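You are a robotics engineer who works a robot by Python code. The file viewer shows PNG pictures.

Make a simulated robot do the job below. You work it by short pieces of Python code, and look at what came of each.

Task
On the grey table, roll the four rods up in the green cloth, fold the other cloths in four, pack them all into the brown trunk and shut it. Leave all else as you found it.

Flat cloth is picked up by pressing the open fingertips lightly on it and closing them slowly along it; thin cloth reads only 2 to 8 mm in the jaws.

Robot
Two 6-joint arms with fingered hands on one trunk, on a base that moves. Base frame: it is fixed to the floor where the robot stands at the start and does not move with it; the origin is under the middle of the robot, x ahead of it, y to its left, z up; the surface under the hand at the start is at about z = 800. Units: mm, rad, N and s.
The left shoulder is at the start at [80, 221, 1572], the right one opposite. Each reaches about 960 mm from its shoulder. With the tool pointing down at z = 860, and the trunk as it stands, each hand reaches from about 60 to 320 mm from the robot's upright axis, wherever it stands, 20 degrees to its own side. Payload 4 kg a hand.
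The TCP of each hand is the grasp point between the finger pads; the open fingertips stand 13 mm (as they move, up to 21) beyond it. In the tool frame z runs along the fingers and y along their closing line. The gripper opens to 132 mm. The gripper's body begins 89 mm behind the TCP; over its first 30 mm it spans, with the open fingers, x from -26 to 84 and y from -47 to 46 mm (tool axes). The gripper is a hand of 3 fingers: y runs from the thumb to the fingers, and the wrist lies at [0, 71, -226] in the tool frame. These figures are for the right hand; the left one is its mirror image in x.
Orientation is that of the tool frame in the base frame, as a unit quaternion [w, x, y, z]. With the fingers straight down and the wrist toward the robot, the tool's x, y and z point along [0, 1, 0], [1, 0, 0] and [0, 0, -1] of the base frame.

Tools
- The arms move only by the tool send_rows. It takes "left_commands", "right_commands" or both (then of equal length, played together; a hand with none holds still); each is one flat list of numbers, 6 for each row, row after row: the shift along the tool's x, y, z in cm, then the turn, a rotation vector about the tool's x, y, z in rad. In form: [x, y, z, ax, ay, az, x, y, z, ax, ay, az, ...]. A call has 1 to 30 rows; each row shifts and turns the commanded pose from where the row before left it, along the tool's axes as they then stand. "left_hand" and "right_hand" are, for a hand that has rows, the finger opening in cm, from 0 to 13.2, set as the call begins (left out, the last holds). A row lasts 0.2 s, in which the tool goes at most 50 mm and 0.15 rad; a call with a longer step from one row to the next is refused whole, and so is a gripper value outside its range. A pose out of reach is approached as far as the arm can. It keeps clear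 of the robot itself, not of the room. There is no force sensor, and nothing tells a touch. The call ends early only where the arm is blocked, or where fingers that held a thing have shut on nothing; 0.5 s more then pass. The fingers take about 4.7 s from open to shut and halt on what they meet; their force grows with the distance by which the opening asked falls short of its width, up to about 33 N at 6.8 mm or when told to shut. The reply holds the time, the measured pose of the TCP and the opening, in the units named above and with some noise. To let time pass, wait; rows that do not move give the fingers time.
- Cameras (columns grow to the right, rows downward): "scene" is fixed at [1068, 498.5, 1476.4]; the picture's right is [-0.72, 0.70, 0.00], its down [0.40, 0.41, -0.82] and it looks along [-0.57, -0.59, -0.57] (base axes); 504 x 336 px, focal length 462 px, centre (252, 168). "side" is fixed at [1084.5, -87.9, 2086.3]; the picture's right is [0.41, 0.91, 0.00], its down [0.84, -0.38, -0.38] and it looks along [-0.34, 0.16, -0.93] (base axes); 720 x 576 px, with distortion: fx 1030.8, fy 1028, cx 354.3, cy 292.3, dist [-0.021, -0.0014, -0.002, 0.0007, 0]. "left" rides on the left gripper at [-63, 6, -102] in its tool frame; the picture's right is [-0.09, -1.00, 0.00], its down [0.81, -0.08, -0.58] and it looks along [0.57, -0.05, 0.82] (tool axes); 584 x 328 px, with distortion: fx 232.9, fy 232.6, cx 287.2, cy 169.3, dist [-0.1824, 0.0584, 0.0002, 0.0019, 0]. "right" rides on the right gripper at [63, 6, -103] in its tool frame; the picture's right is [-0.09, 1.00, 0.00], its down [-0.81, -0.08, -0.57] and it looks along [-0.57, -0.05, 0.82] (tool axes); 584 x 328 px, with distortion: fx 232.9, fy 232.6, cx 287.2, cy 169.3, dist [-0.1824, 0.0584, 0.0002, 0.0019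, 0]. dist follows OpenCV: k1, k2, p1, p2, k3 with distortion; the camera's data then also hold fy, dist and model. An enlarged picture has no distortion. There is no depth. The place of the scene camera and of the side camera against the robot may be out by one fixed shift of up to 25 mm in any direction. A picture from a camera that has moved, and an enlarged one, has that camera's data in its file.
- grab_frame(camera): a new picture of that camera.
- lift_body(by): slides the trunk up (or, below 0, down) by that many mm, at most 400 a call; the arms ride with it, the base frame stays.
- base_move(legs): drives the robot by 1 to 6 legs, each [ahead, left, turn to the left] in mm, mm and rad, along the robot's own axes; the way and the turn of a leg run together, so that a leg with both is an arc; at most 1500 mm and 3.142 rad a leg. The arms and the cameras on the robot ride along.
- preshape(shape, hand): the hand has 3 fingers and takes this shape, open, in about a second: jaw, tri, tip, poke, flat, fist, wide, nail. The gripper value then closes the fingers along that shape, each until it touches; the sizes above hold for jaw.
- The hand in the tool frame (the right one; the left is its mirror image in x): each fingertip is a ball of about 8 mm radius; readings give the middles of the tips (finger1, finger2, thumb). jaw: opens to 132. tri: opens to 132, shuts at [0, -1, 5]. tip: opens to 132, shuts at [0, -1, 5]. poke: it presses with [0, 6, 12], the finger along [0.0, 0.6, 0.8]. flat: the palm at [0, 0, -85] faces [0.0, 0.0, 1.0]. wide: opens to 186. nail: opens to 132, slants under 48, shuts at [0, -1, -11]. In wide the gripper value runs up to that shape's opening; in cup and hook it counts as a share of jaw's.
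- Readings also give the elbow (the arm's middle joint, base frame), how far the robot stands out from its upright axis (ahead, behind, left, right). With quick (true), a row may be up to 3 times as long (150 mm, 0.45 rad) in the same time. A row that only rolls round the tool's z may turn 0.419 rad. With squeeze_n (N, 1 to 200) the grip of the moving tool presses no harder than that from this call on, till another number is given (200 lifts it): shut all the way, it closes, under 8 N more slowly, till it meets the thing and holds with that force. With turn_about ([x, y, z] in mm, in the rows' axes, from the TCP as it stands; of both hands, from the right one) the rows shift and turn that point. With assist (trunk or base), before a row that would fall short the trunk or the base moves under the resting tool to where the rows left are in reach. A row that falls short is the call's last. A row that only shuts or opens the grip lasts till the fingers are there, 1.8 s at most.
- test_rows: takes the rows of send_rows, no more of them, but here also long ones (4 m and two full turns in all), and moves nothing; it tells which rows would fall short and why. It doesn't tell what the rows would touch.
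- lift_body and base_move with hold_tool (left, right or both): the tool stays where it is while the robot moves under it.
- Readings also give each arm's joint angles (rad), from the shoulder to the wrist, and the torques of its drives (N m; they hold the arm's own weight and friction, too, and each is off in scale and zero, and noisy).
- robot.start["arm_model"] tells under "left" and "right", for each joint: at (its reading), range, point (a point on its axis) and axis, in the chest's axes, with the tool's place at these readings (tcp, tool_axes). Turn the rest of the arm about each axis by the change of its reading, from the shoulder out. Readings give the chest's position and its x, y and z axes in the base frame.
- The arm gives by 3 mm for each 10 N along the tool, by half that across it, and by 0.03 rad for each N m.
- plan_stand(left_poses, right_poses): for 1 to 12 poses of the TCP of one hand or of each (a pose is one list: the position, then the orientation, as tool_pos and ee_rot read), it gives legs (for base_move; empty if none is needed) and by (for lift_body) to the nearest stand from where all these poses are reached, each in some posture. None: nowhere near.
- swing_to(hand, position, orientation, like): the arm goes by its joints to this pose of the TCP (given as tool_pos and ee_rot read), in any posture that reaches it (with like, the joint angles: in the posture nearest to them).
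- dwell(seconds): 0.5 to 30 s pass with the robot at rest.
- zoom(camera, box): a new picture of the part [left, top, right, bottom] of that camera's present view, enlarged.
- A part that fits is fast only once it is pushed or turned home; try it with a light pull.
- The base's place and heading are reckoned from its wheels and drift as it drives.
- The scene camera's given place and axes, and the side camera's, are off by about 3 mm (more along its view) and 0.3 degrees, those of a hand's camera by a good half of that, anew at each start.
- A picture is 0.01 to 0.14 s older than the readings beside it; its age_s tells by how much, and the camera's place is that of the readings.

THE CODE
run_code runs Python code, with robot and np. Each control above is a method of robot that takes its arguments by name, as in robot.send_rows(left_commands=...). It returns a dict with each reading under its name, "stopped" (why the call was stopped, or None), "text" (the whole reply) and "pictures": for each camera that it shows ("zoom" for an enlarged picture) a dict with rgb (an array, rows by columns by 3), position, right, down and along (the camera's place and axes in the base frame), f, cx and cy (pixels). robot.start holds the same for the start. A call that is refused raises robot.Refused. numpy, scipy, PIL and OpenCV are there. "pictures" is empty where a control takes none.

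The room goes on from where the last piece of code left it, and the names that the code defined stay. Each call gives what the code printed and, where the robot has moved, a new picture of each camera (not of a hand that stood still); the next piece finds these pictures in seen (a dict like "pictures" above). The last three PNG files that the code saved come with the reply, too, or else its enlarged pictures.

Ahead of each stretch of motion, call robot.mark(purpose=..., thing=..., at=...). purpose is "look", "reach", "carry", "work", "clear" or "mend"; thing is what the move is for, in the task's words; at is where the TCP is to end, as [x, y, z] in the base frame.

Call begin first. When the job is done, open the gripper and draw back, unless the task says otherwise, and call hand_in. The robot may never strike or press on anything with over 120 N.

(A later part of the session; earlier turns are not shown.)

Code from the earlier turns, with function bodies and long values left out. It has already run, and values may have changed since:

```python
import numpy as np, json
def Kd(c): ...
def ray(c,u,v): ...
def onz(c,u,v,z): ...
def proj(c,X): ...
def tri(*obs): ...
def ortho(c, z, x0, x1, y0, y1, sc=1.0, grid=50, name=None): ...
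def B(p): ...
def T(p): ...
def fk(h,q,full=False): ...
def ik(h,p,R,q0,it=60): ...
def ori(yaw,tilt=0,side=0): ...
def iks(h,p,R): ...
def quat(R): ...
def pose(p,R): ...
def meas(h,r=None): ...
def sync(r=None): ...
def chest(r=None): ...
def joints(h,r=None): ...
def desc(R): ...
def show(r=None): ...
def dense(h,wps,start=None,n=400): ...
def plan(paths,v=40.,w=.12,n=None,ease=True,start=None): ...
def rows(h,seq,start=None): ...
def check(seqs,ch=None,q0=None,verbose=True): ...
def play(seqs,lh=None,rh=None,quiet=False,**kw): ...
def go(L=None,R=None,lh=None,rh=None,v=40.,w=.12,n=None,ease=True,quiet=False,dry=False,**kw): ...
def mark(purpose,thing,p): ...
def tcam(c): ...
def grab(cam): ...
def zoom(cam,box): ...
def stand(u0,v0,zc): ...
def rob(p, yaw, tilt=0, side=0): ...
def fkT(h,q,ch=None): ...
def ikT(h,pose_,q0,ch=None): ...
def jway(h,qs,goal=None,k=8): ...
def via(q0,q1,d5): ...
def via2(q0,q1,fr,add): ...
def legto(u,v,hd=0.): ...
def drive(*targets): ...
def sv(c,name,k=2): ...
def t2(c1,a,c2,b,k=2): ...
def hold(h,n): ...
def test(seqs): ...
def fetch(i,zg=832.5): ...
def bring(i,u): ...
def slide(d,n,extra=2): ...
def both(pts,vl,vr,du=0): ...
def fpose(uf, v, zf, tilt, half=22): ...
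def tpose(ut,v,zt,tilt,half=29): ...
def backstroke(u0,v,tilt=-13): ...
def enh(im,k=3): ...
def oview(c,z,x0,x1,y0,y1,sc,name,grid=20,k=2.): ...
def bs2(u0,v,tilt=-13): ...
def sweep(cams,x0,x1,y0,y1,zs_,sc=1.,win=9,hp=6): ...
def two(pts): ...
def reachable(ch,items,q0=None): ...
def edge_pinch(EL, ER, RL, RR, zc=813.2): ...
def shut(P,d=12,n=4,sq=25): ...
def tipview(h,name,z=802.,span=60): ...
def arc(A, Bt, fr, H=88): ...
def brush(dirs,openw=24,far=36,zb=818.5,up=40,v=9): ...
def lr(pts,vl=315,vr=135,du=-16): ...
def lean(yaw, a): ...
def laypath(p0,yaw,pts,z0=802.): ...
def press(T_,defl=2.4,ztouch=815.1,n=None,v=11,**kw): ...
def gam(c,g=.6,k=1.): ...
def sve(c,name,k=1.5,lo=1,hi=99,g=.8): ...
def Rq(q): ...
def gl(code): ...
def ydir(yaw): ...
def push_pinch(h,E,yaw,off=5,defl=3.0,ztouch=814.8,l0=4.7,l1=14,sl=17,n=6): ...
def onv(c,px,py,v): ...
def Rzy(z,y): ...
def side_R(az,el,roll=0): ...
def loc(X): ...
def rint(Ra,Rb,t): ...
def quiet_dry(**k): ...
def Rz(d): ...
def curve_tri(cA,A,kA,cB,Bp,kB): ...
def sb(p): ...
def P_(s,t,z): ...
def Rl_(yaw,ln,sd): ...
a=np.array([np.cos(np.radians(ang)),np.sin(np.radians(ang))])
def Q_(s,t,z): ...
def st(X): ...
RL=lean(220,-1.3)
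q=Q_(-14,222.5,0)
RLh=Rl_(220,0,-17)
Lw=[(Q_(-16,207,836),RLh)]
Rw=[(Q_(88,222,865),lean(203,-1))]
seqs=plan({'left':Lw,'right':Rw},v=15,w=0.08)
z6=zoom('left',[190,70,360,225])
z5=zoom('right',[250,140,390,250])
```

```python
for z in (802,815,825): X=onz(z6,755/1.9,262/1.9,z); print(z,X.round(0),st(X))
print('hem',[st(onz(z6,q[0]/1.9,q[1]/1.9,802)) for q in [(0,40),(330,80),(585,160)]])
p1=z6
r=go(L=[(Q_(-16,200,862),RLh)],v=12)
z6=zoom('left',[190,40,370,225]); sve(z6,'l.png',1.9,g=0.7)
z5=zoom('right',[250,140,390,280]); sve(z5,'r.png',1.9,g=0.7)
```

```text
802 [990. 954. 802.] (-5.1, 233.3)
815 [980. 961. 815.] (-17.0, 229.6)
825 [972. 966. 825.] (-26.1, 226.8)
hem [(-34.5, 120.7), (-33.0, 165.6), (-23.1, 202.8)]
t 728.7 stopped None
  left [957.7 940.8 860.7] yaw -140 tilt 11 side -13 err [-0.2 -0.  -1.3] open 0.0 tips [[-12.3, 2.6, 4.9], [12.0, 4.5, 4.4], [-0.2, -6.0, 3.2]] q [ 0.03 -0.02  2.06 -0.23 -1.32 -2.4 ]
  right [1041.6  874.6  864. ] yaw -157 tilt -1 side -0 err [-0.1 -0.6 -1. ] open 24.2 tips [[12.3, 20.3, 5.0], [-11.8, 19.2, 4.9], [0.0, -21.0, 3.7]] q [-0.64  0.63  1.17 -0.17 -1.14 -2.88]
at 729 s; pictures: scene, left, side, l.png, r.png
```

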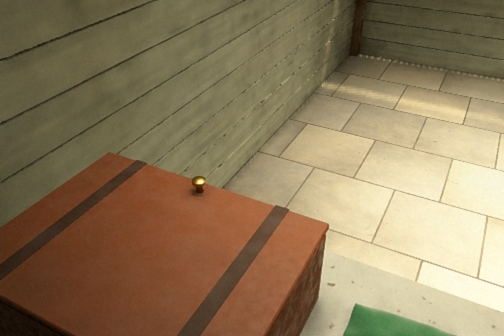

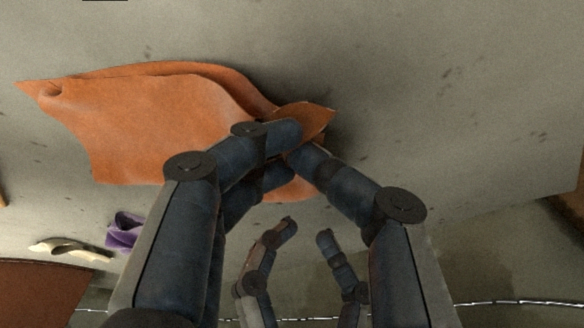

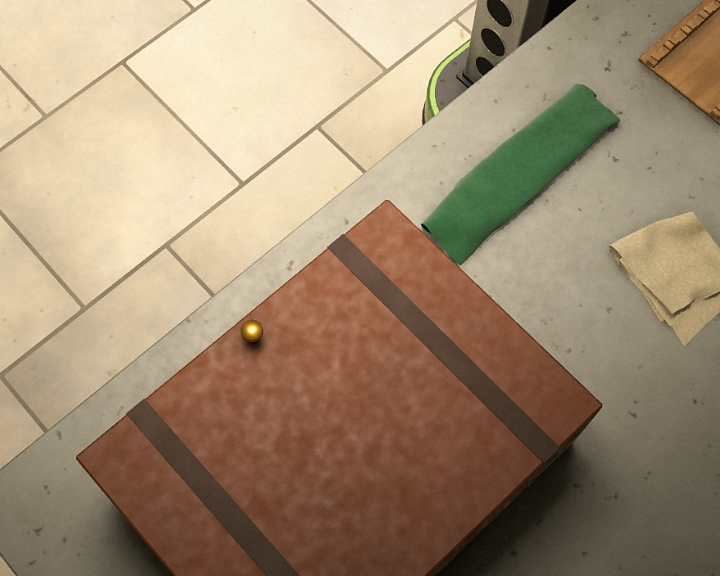

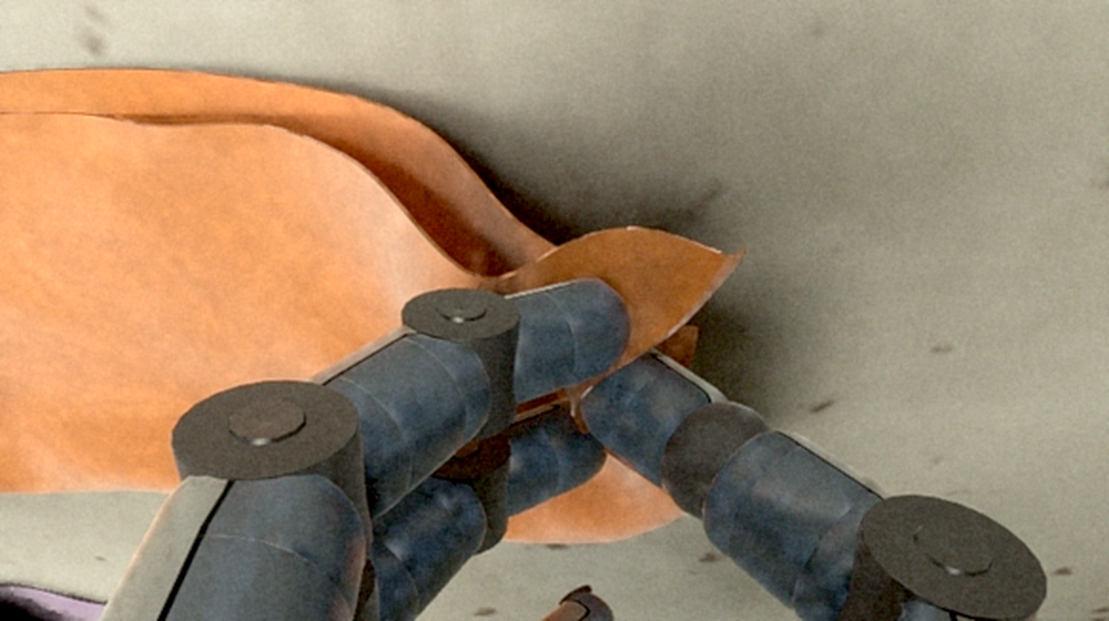

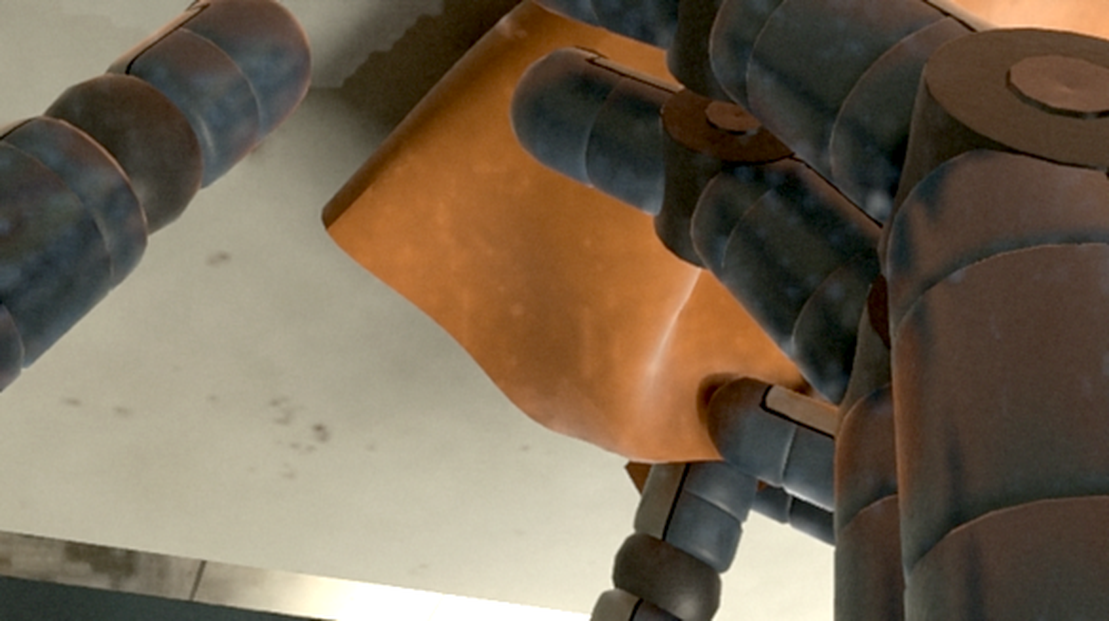

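```python
for z in (803,815,825,835): X=onz(z5,323/1.9,215/1.9,z); print(z,X.round(0),st(X))
RR=lean(204,-8)
Rw=[(Q_(68,222,858),RR)]
seqs=plan({'right':Rw},v=15,w=0.08); check(seqs)
if test(seqs):
    r=play(seqs,rh=30)
    z7=zoom('right',[215,90,385,250]); sve(z7,'r.png',1.9,g=0.7)
    z8=zoom('left',[240,160,370,270]); sve(z8,'l.png',1.6,g=0.7)
```

```text
803 [1034.  951.  803.] (25.4, 265.2)
815 [1036.  941.  815.] (34.4, 260.2)
825 [1038.  933.  825.] (41.9, 256.1)
835 [1040.  924.  835.] (49.4, 252.0)
right 4 rows; ik err 0.0 margins [1.21 1.43 0.94 2.7  0.84 0.12] max dq 0.06 end [-0.66  0.73  0.98 -0.14 -1.17 -2.88]
every row is in reach
t 730.1 stopped None
  left [957.8 940.8 860.8] yaw -140 tilt 11 side -13 err [-0.1 -0.  -1.2] open 0.0 tips [[-12.3, 2.6, 4.9], [12.0, 4.5, 4.4], [-0.2, -6.0, 3.2]] q [ 0.03 -0.02  2.06 -0.23 -1.32 -2.4 ]
  right [1029.1  890.3  857.7] yaw -156 tilt -7 side -3 err [ 0.3 -0.3 -0.3] open 29.5 tips [[11.5, 23.9, 5.2], [-12.0, 23.0, 4.8], [-0.1, -24.1, 4.2]] q [-0.67  0.72  1.01 -0.14 -1.19 -2.88]
at 730 s; pictures: scene, right, side, r.png, l.png
```

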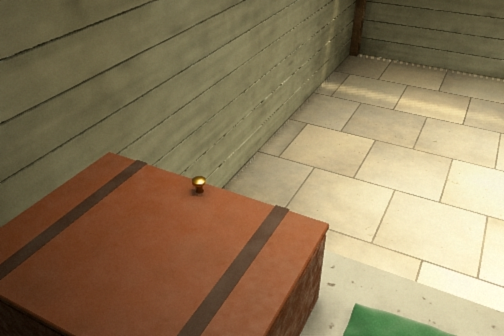

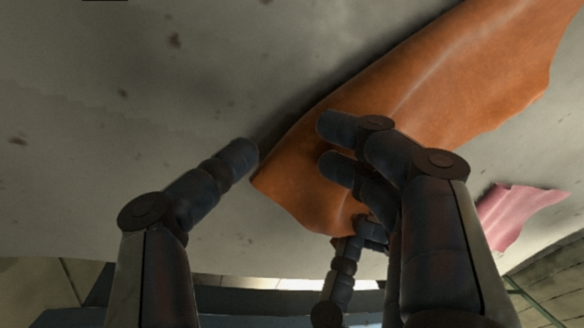

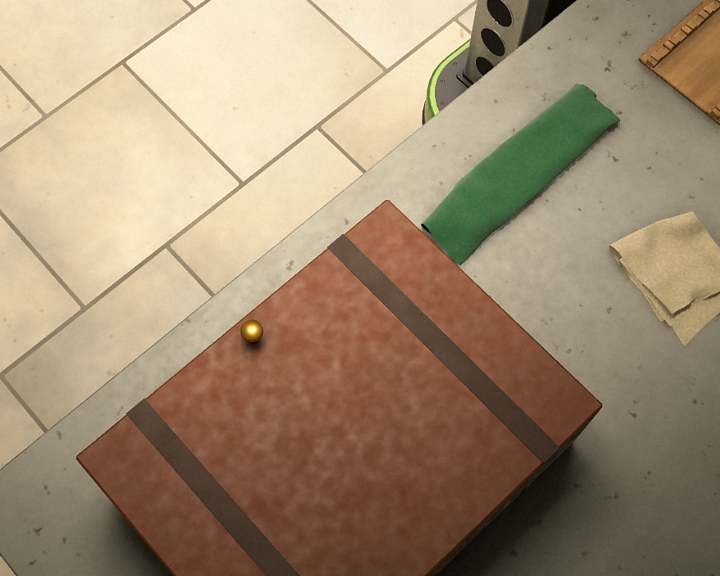

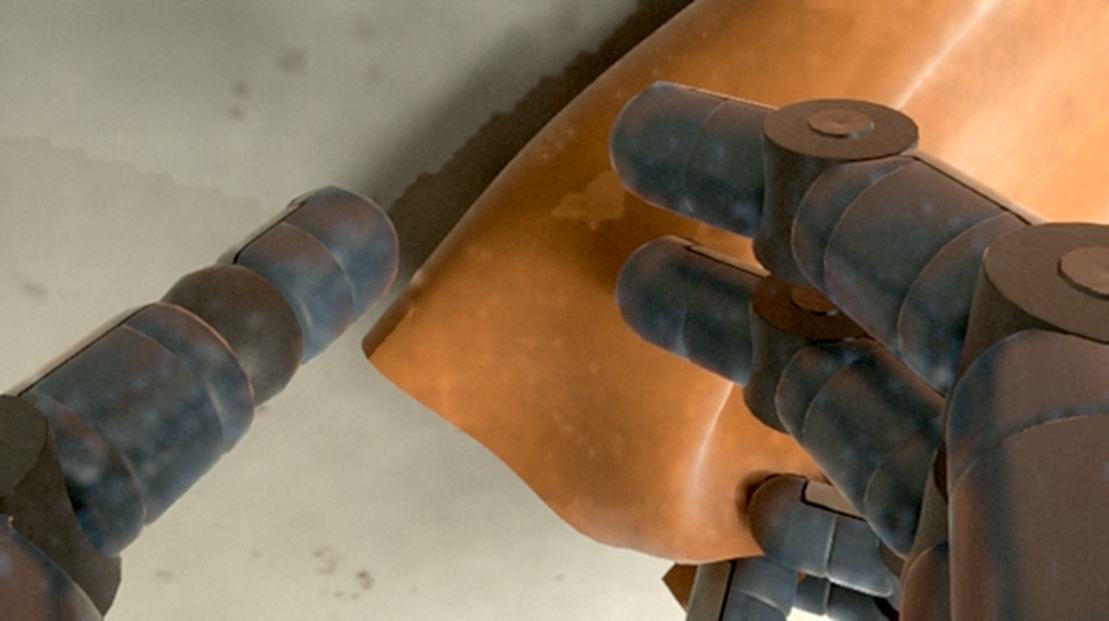

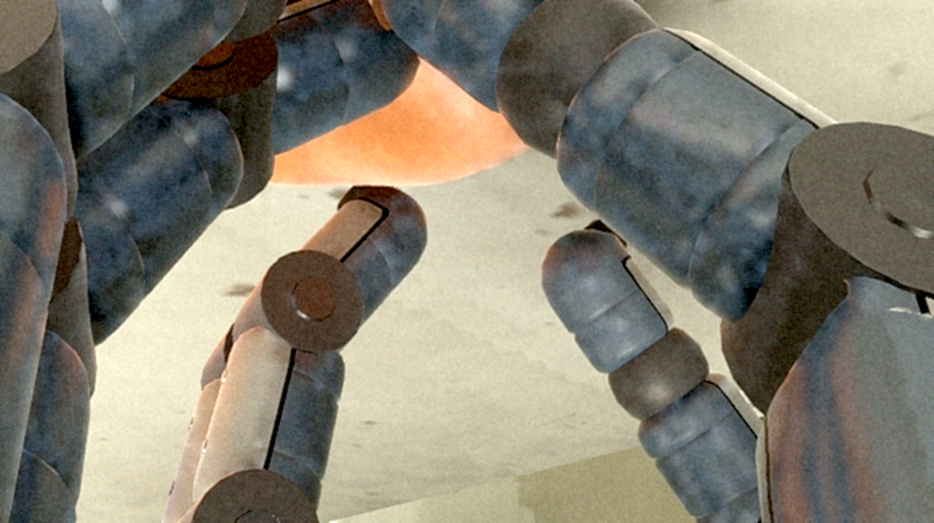

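```python
E=tri((z5,325/1.9,220/1.9),(z7,364/1.9,350/1.9)); print('E',E,st(E[0]))
o=curve_tri(z5,[(380,280),(440,325),(480,370),(530,415)],1.9,z7,[(366,355),(420,400),(490,448),(540,500),(580,535),(690,562)],1.9); print([st(x) for x in o])
o=curve_tri(z5,[(370,160),(420,100),(470,45)],1.9,z7,[(364,342),(420,272),(480,200),(540,132),(600,80),(690,5)],1.9); print([st(x) for x in o])
```

```text
E (array([1038.5,  929. ,  830.5]), [0.1, 0.1]) (44.8, 254.1)
(380, 280) [425. 404.] (array([1027.6,  929.3,  842.9]), [0.1, 0.1])
(440, 325) [486. 445.] (array([1014.8,  934.7,  845.2]), [0.1, 0.1])
(480, 370) [526. 485.] (array([1006.3,  938.6,  850.1]), [0.1, 0.1])
(530, 415) [574. 530.] (array([990.7, 952.1, 846.5]), [0.0, 0.0])
[(37.6, 246.0), (25.2, 239.6), (16.8, 235.6), (-3.6, 232.4)]
(370, 160) [405. 290.] (array([1032.3,  920.7,  820.4]), [0.0, 0.0])
(420, 100) [449. 238.] (array([1021.8,  919.9,  796.5]), [0.0, 0.0])
(470, 45) [491. 188.] (array([1011. ,  914.6,  776.8]), [0.1, 0.1])
[(47.2, 244.0), (41.1, 235.5), (38.2, 223.8)]
at 730 s; pictures: none, as the robot has not moved
```

```python
r=go(L=[(Q_(-19,206,831),RLh)],R=[(Q_(70,226,852),lean(204,-4))],v=12)
z5=z7
z7=zoom('right',[215,90,385,250]); sve(z7,'r.png',1.9,g=0.7)
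z8=zoom('left',[240,160,370,270]); sve(z8,'l.png',1.6,g=0.7)
```

```text
t 731.7 stopped None
  left [960.1 947.  830.3] yaw -140 tilt 11 side -13 err [-0.5 -0.  -0.7] open 0.0 tips [[-12.3, 2.6, 4.9], [12.0, 4.5, 4.4], [-0.2, -6.0, 3.2]] q [ 0.05 -0.04  1.98 -0.23 -1.23 -2.39]
  right [1033.6  891.2  851.5] yaw -156 tilt -4 side -2 err [ 0.5 -0.4 -0.5] open 29.5 tips [[11.5, 23.9, 5.2], [-12.0, 23.0, 4.8], [-0.1, -24.1, 4.2]] q [-0.67  0.68  1.06 -0.16 -1.13 -2.86]
at 732 s; pictures: scene, right, left, side, r.png, l.png
```

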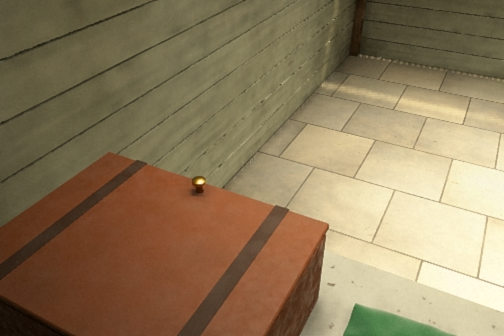

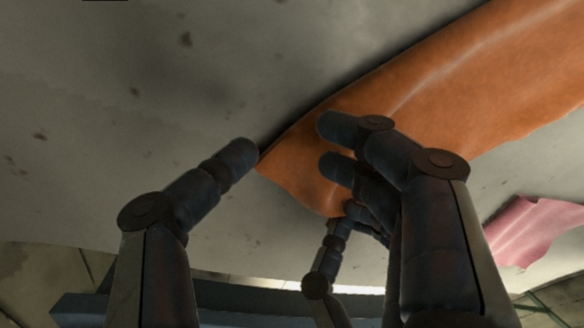

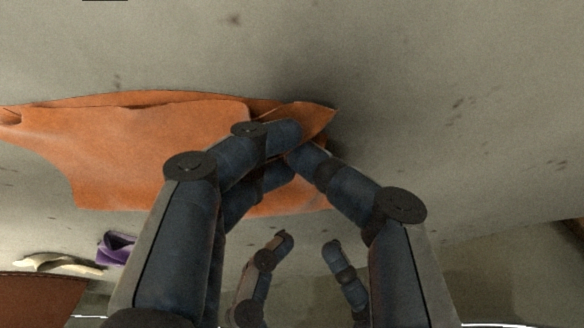

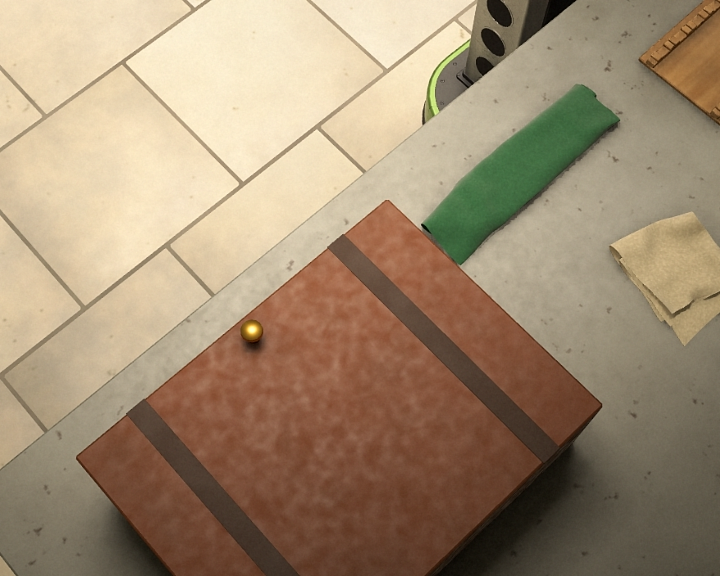

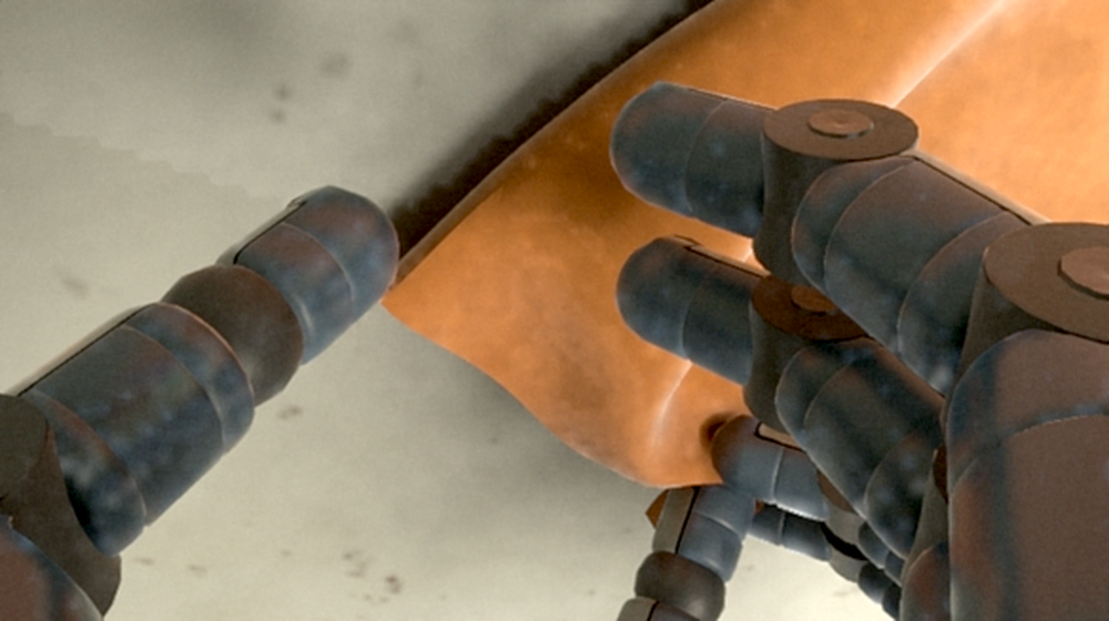

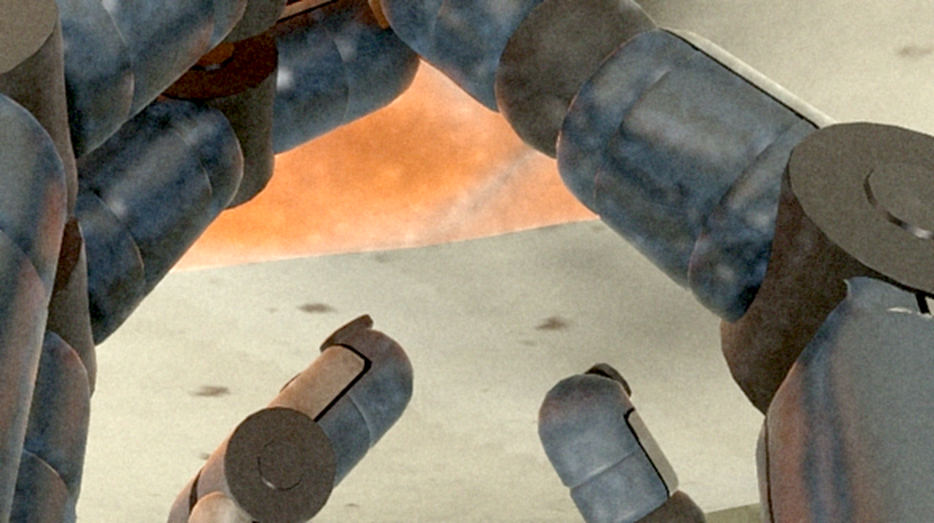

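```python
o=curve_tri(z7,[(385,300),(440,225),(520,148),(600,80)],1.9,z8,[(100,278),(175,270),(380,250),(597,219),(700,204)],1.6); print([st(x) for x in o])
for z in (808,814,820,826): X=onz(z7,385/1.9,302/1.9,z); print(z,X.round(0),st(X))
print('shadow edge',[st(onz(z7,q[0]/1.9,q[1]/1.9,801)) for q in [(395,210),(520,110),(660,15)]])
```

```text
(385, 300) [620. 216.] (array([1042.8,  923.9,  818.4]), [0.0, 0.0])
(440, 225) [523. 230.] (array([1037.2,  906.4,  817.1]), [0.2, 0.2])
(520, 148) [412. 245.] (array([1027.9,  887.5,  817.4]), [0.2, 0.2])
(600, 80) [328. 255.] (array([1019.4,  872.5,  817.5]), [0.2, 0.2])
[(51.5, 254.1), (61.3, 238.6), (69.8, 219.3), (75.8, 203.2)]
808 [1041.  931.  808.] (44.9, 257.8)
814 [1042.  927.  814.] (48.4, 255.8)
820 [1043.  923.  820.] (52.0, 253.8)
826 [1044.  919.  826.] (55.6, 251.7)
shadow edge [(59.9, 248.6), (69.6, 218.1), (76.3, 188.7)]
at 732 s; pictures: none, as the robot has not moved
```

```python
RR=lean(206,-2)
q=Q_(51,240,0)
seqs=plan({'right':[(Q_(54,240,840),RR),(Q_(51,240,815),RR),(Q_(47.5,226,815),RR)]},v=12,w=0.08); check(seqs)
if test(seqs):
    r=go(R=[(Q_(53,240,843),RR)],v=15,quiet=True)
    r=press({'right':(q[0],q[1],RR)},defl=1.8,ztouch=815.8)
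    z7=zoom('right',[215,90,385,250]); sve(z7,'r0.png',1.6,g=0.7)
```

```text
right 8 rows; ik err 0.0 margins [1.17 1.45 0.85 2.68 0.91 0.13] max dq 0.06 end [-0.7   0.66  0.97 -0.18 -0.99 -2.85]
every row is in reach
right free [ 0.2 -0.6 -0.6] cmd z 814.6 meas [1032.3  915.2  815.5] give 1.5
at 735 s; pictures: scene, right, side, r0.png
```

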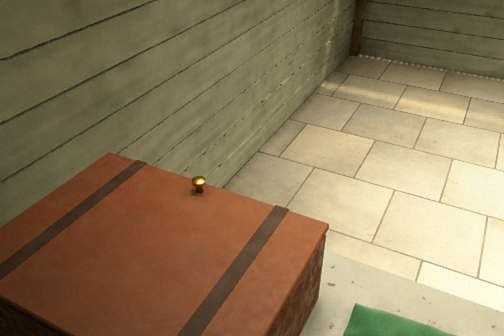

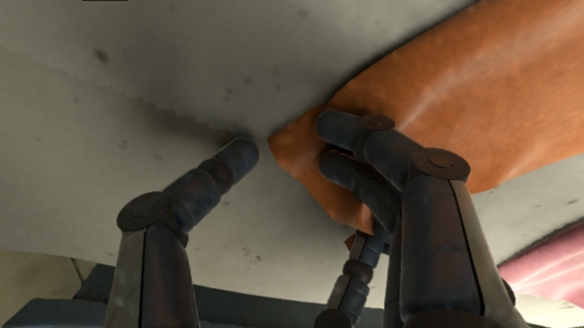

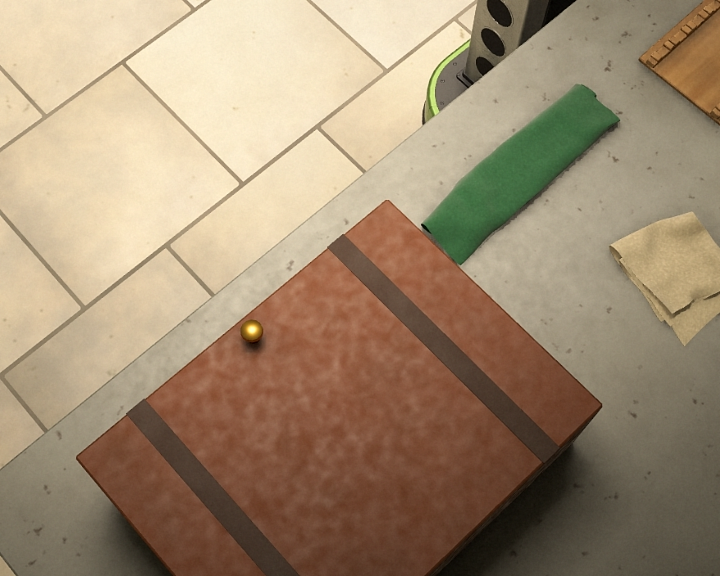

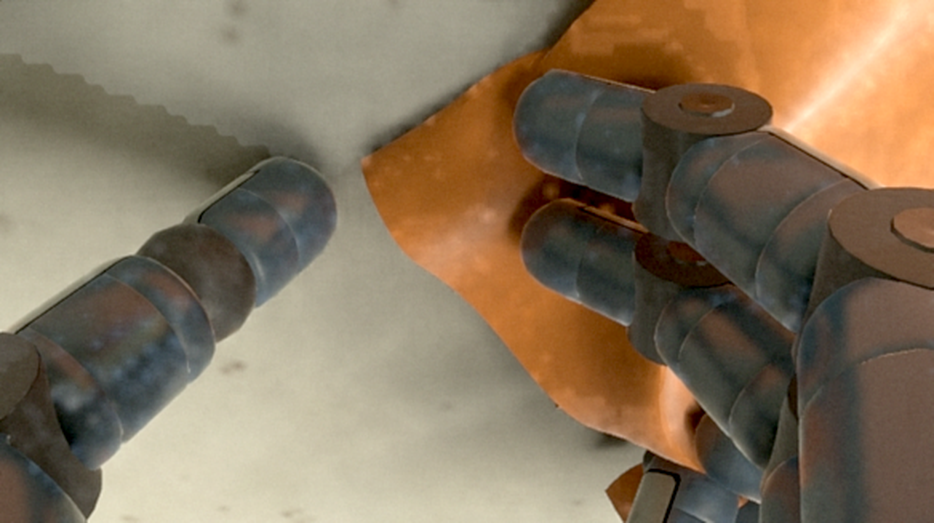

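```python
d=ydir(206)
r=play(slide({'right':np.array([d[0]*15,d[1]*15,-1.0])},5,2),rh=0,squeeze_n=30,quiet=True)
z7=zoom('right',[215,90,385,250]); sve(z7,'r0.png',1.5,g=0.7)
mark('work','orange cloth, second fold',Q_(20,190,865))
Lw=[(Q_(-18,188,862),Rl_(220,2,-13))]; Rw=[(Q_(60,200,860),Rl_(205,2,7))]
seqs=plan({'left':Lw,'right':Rw},v=14,w=0.08); check(seqs)
if test(seqs):
    r=play(seqs)
    z7=zoom('right',[200,60,400,260]); sve(z7,'r.png',1.7,g=0.7)
    cl=grab('left'); sve(cl,'l.png',2,g=0.7)
```

```text
left 6 rows; ik err 0.0 margins [1.82 1.13 0.51 2.53 0.65 0.62] max dq 0.03 end [-0.03 -0.02  2.06 -0.33 -1.35 -2.37]
right 6 rows; ik err 0.0 margins [1.17 1.52 0.97 2.69 0.9  0.11] max dq 0.09 end [-0.64  0.51  1.33 -0.05 -1.11 -2.89]
every row is in reach
t 739.0 stopped None
  left [947.3 935.  861. ] yaw -140 tilt 10 side -9 err [-0.1  0.4 -1. ] open 0.0 tips [[-12.3, 2.6, 4.9], [12.0, 4.5, 4.4], [-0.2, -6.0, 3.2]] q [-0.03 -0.03  2.08 -0.33 -1.35 -2.38]
  right [1007.3  882.1  859. ] yaw -155 tilt -1 side 7 err [ 0.5 -0.5 -1. ] open 0.0 tips [[12.5, 0.6, 1.4], [-12.2, 2.7, 4.2], [0.0, -2.3, -0.1]] q [-0.65  0.5   1.35 -0.06 -1.11 -2.88]
at 739 s; pictures: scene, right, left, side, r0.png, r.png, l.png
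```

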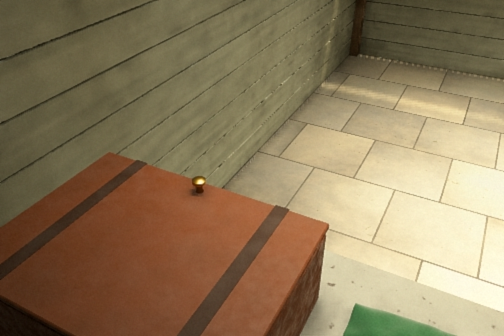

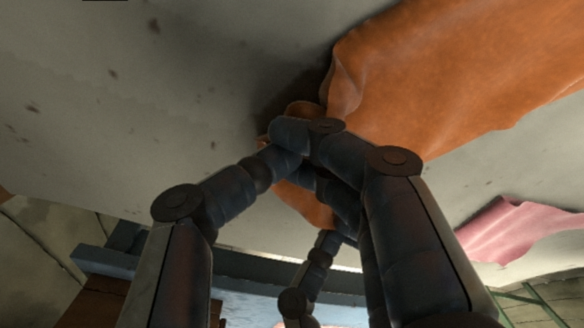

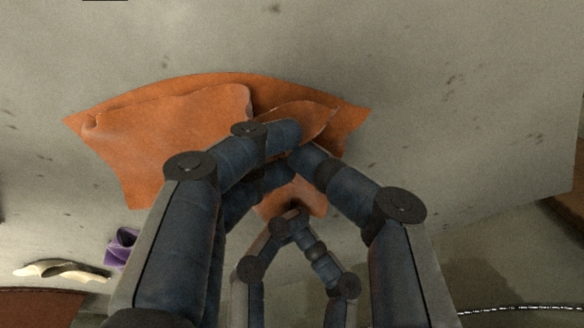

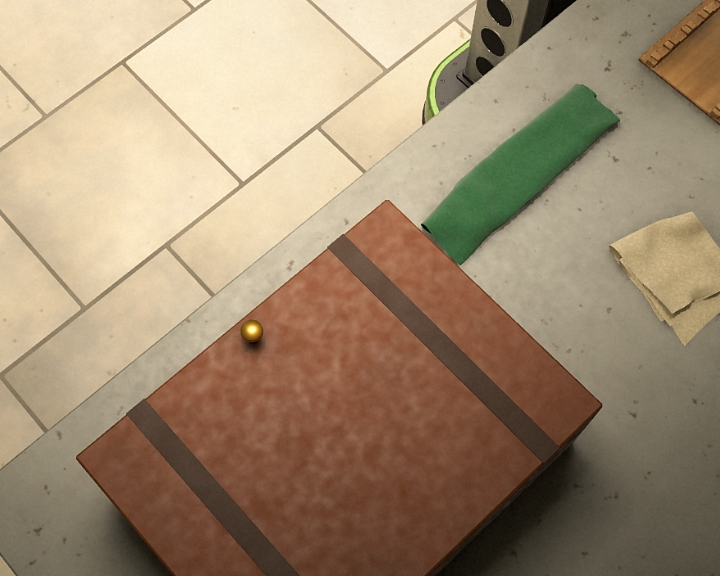

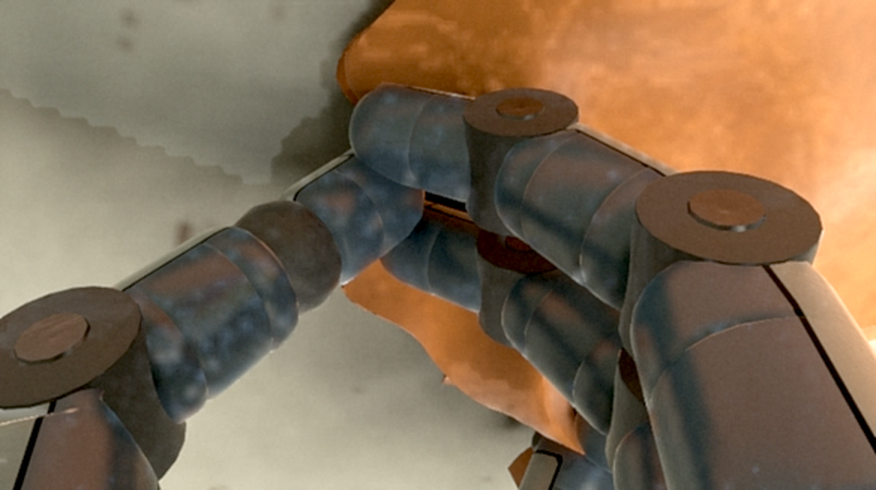

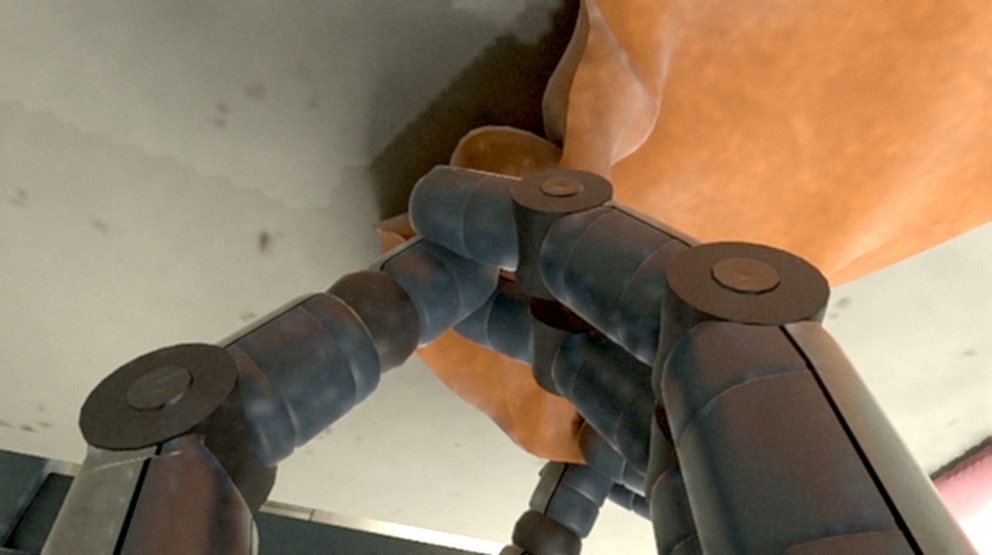

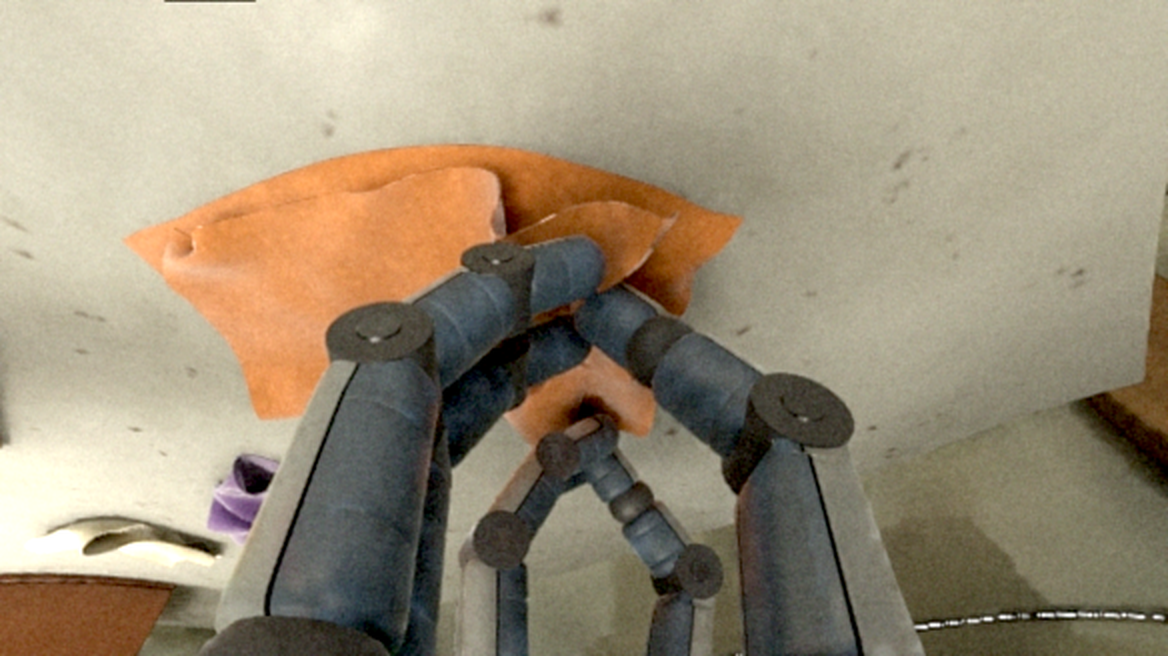

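```python
z8=zoom('left',[235,160,345,245]); sve(z8,'l.png',1.9,g=0.7)
z9=zoom('left',[225,70,390,180]); sve(z9,'l2.png',1.9,g=0.7)
cr=grab('right'); sve(cr,'r.png',2,g=0.7)
for n_,q in [("A'",(742,220)),('A',(124,240)),('F',(260,418)),('end',(690,275))]:
    X=onz(cl,q[0]/2,q[1]/2,802); print(n_,X.round(0),st(X))
print('E',tri((cl,651/2,432/2),(z7,378/1.7,228/1.7)))
```

```text
A' [999. 973. 802.] (-14.0, 252.4)
A [823. 794. 802.] (9.7, 2.2)
F [913. 689. 802.] (147.5, 3.7)
end [1008.  943.  802.] (14.5, 239.7)
E (array([1027.5,  893.8,  843.8]), [6.1, 6.1])
at 739 s; pictures: l.png, l2.png, r.png
```

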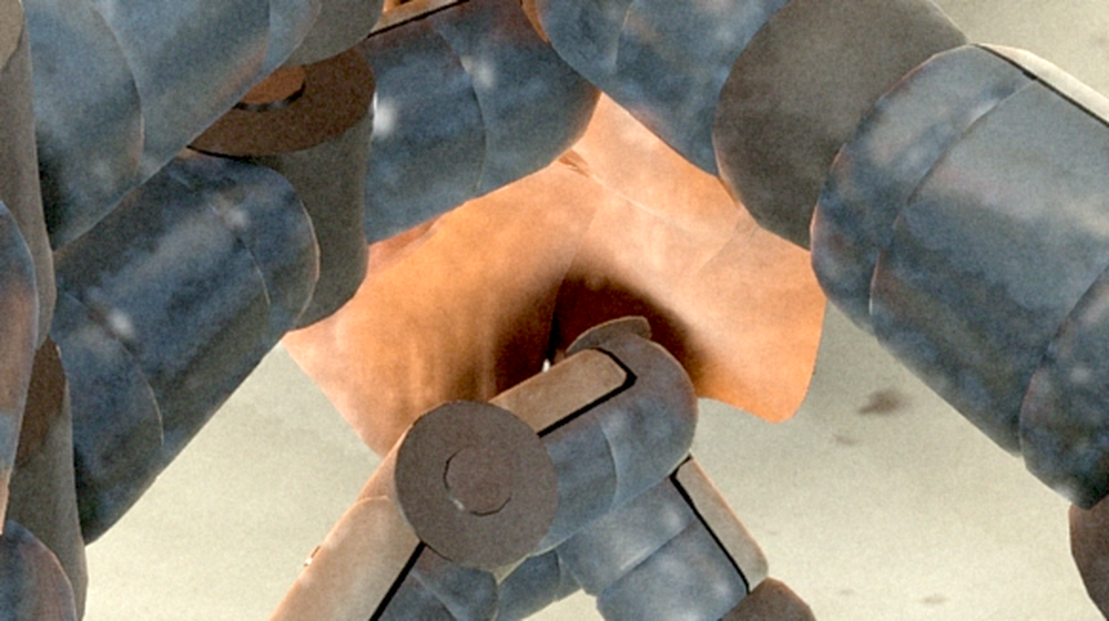

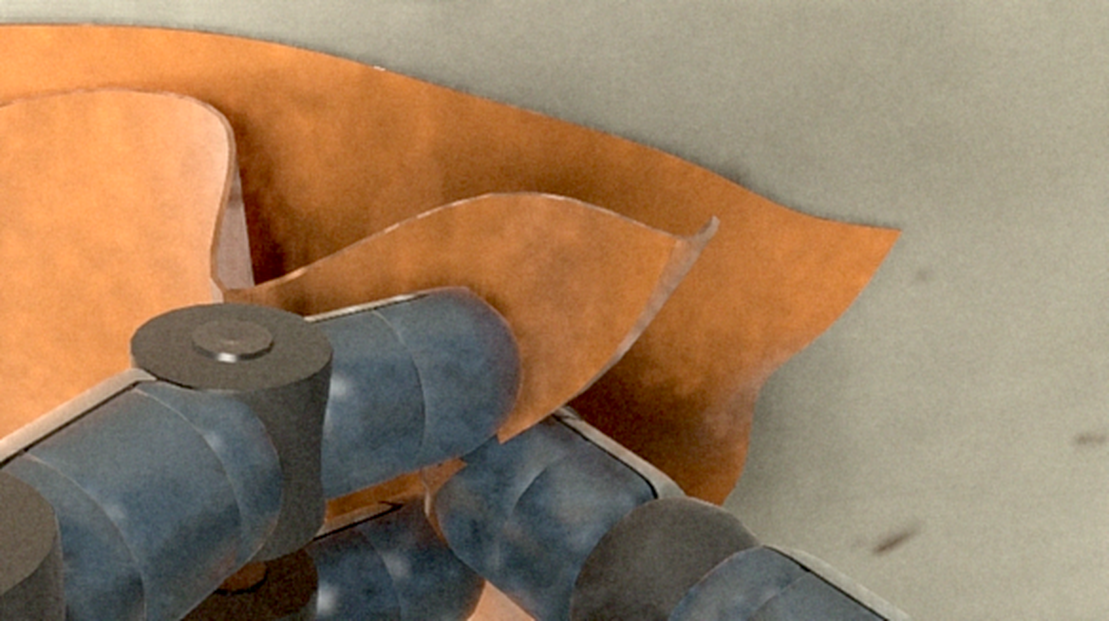

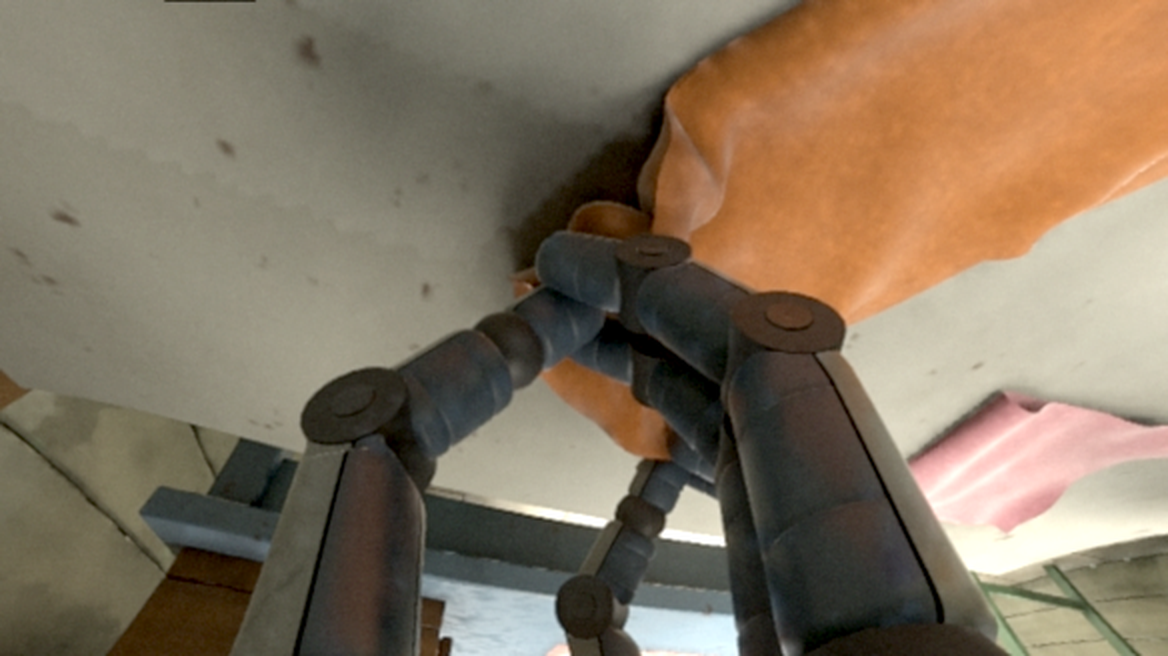

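```python
import time, inspect
show()
cs=grab('side'); cl=grab('left'); cr=grab('right'); cc=grab('scene')
sv(cs,'side.png',1.5); sv(cl,'left.png',2); sv(cr,'right.png',2)
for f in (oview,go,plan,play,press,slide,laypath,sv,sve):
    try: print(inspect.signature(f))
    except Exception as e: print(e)
```

```text
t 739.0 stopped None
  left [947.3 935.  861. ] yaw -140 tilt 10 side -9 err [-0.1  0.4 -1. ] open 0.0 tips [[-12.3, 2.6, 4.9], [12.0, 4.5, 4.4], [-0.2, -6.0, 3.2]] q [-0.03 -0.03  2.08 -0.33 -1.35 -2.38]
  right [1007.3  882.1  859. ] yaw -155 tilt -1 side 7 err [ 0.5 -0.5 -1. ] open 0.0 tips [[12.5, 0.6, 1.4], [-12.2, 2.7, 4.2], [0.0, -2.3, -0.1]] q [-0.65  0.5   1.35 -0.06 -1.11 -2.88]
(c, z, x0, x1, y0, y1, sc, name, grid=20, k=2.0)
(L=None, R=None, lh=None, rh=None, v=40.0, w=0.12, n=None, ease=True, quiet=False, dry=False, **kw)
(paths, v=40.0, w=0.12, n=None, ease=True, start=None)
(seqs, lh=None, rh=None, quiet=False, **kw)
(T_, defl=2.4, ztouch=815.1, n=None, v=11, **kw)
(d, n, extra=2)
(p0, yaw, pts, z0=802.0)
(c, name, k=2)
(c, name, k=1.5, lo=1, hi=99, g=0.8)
at 739 s; pictures: side.png, left.png, right.png
```

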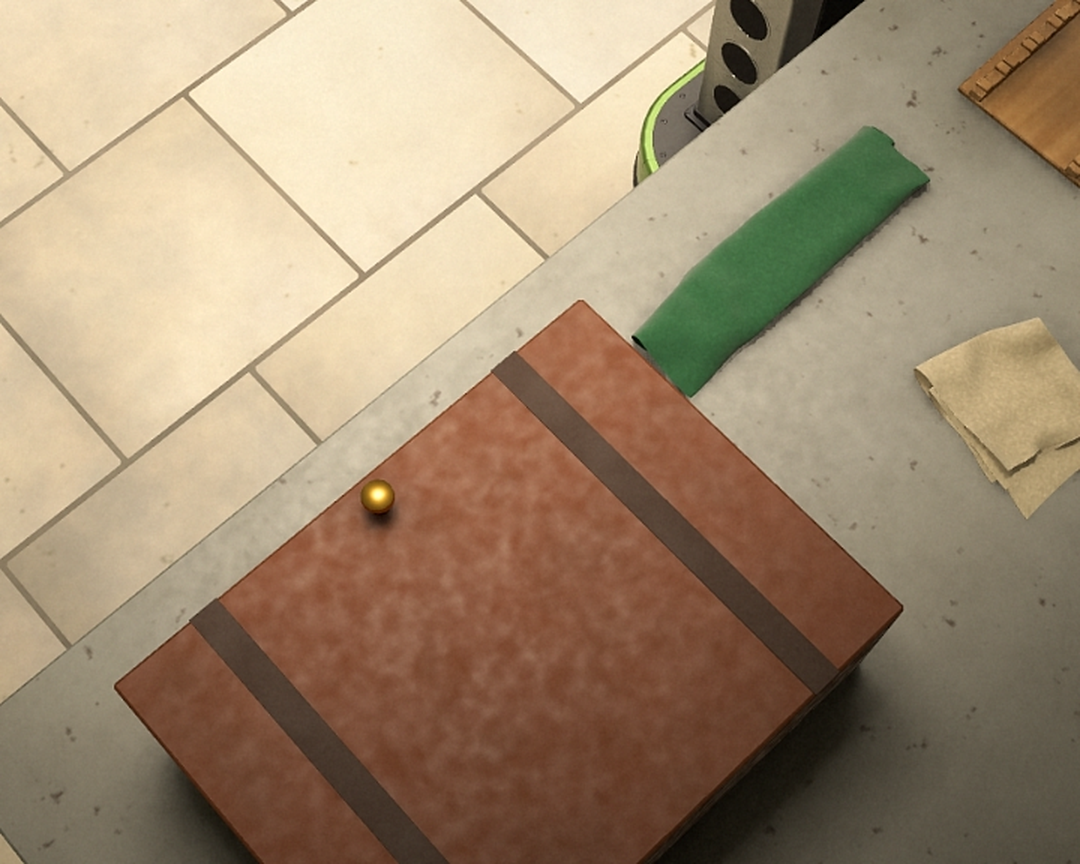

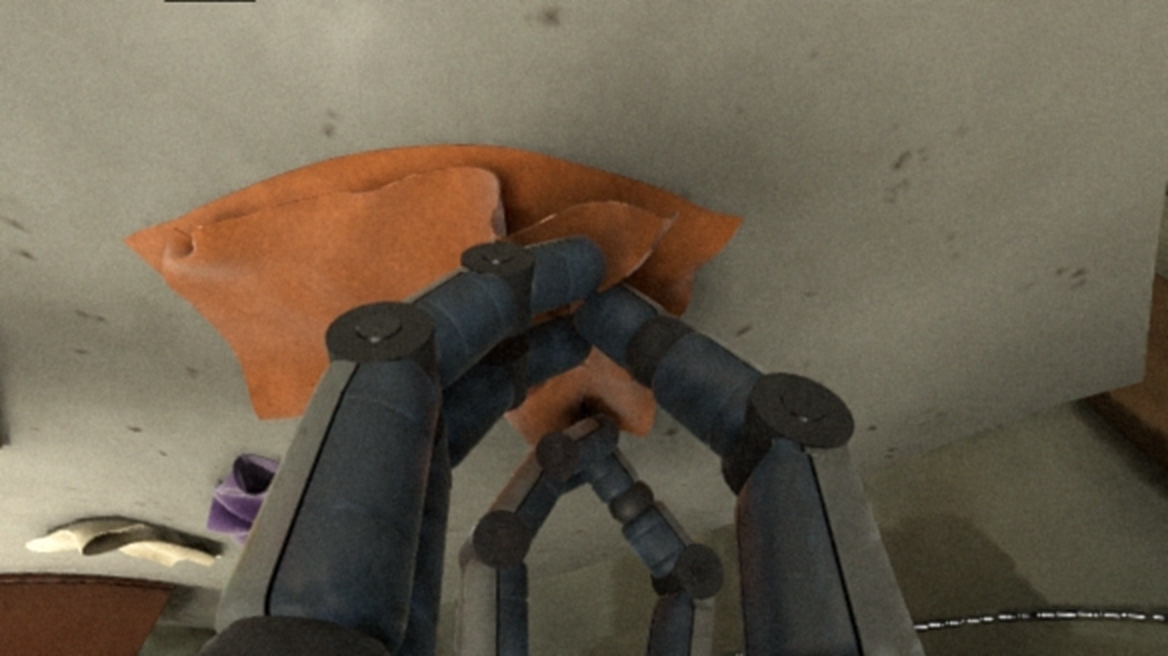

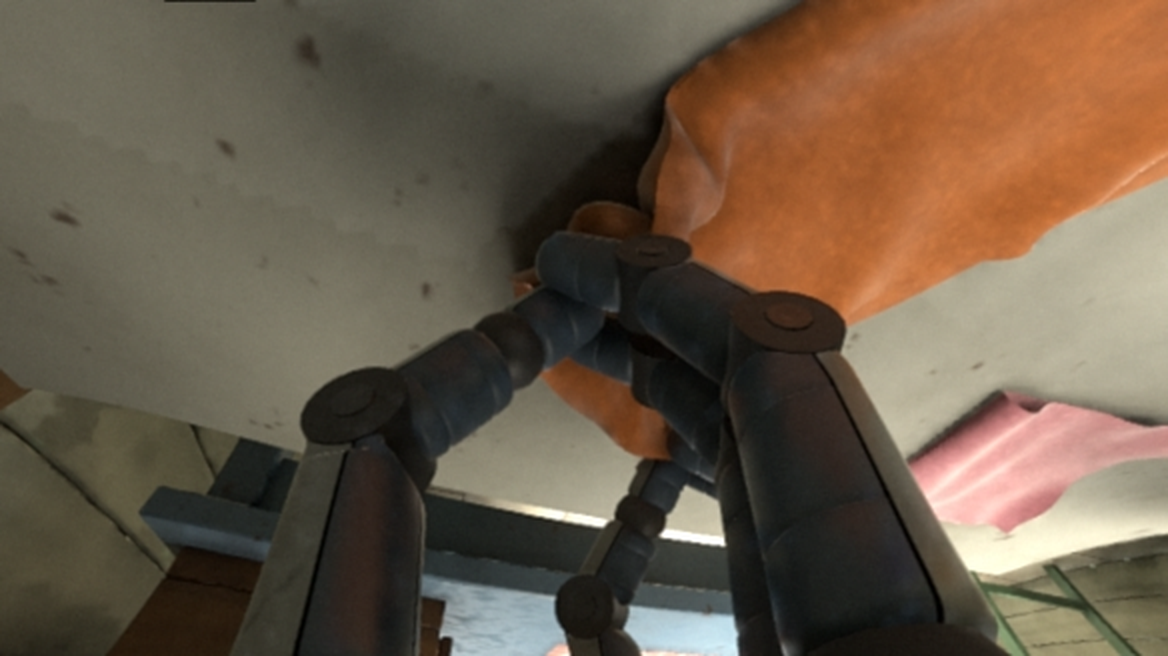

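```python
zl=zoom('left',[200,120,400,240]); sve(zl,'zl.png',2)
zr=zoom('right',[220,20,420,240]); sve(zr,'zr.png',2)
oview(cl,802,740,1140,640,1040,2.0,'ol.png',grid=20)
print(cl['position'],cr['position'])
```

```text
[885.91347556 994.61773754 946.4       ] [1029.3689801   809.94922853  953.1       ]
at 739 s; pictures: zl.png, zr.png, ol.png
```

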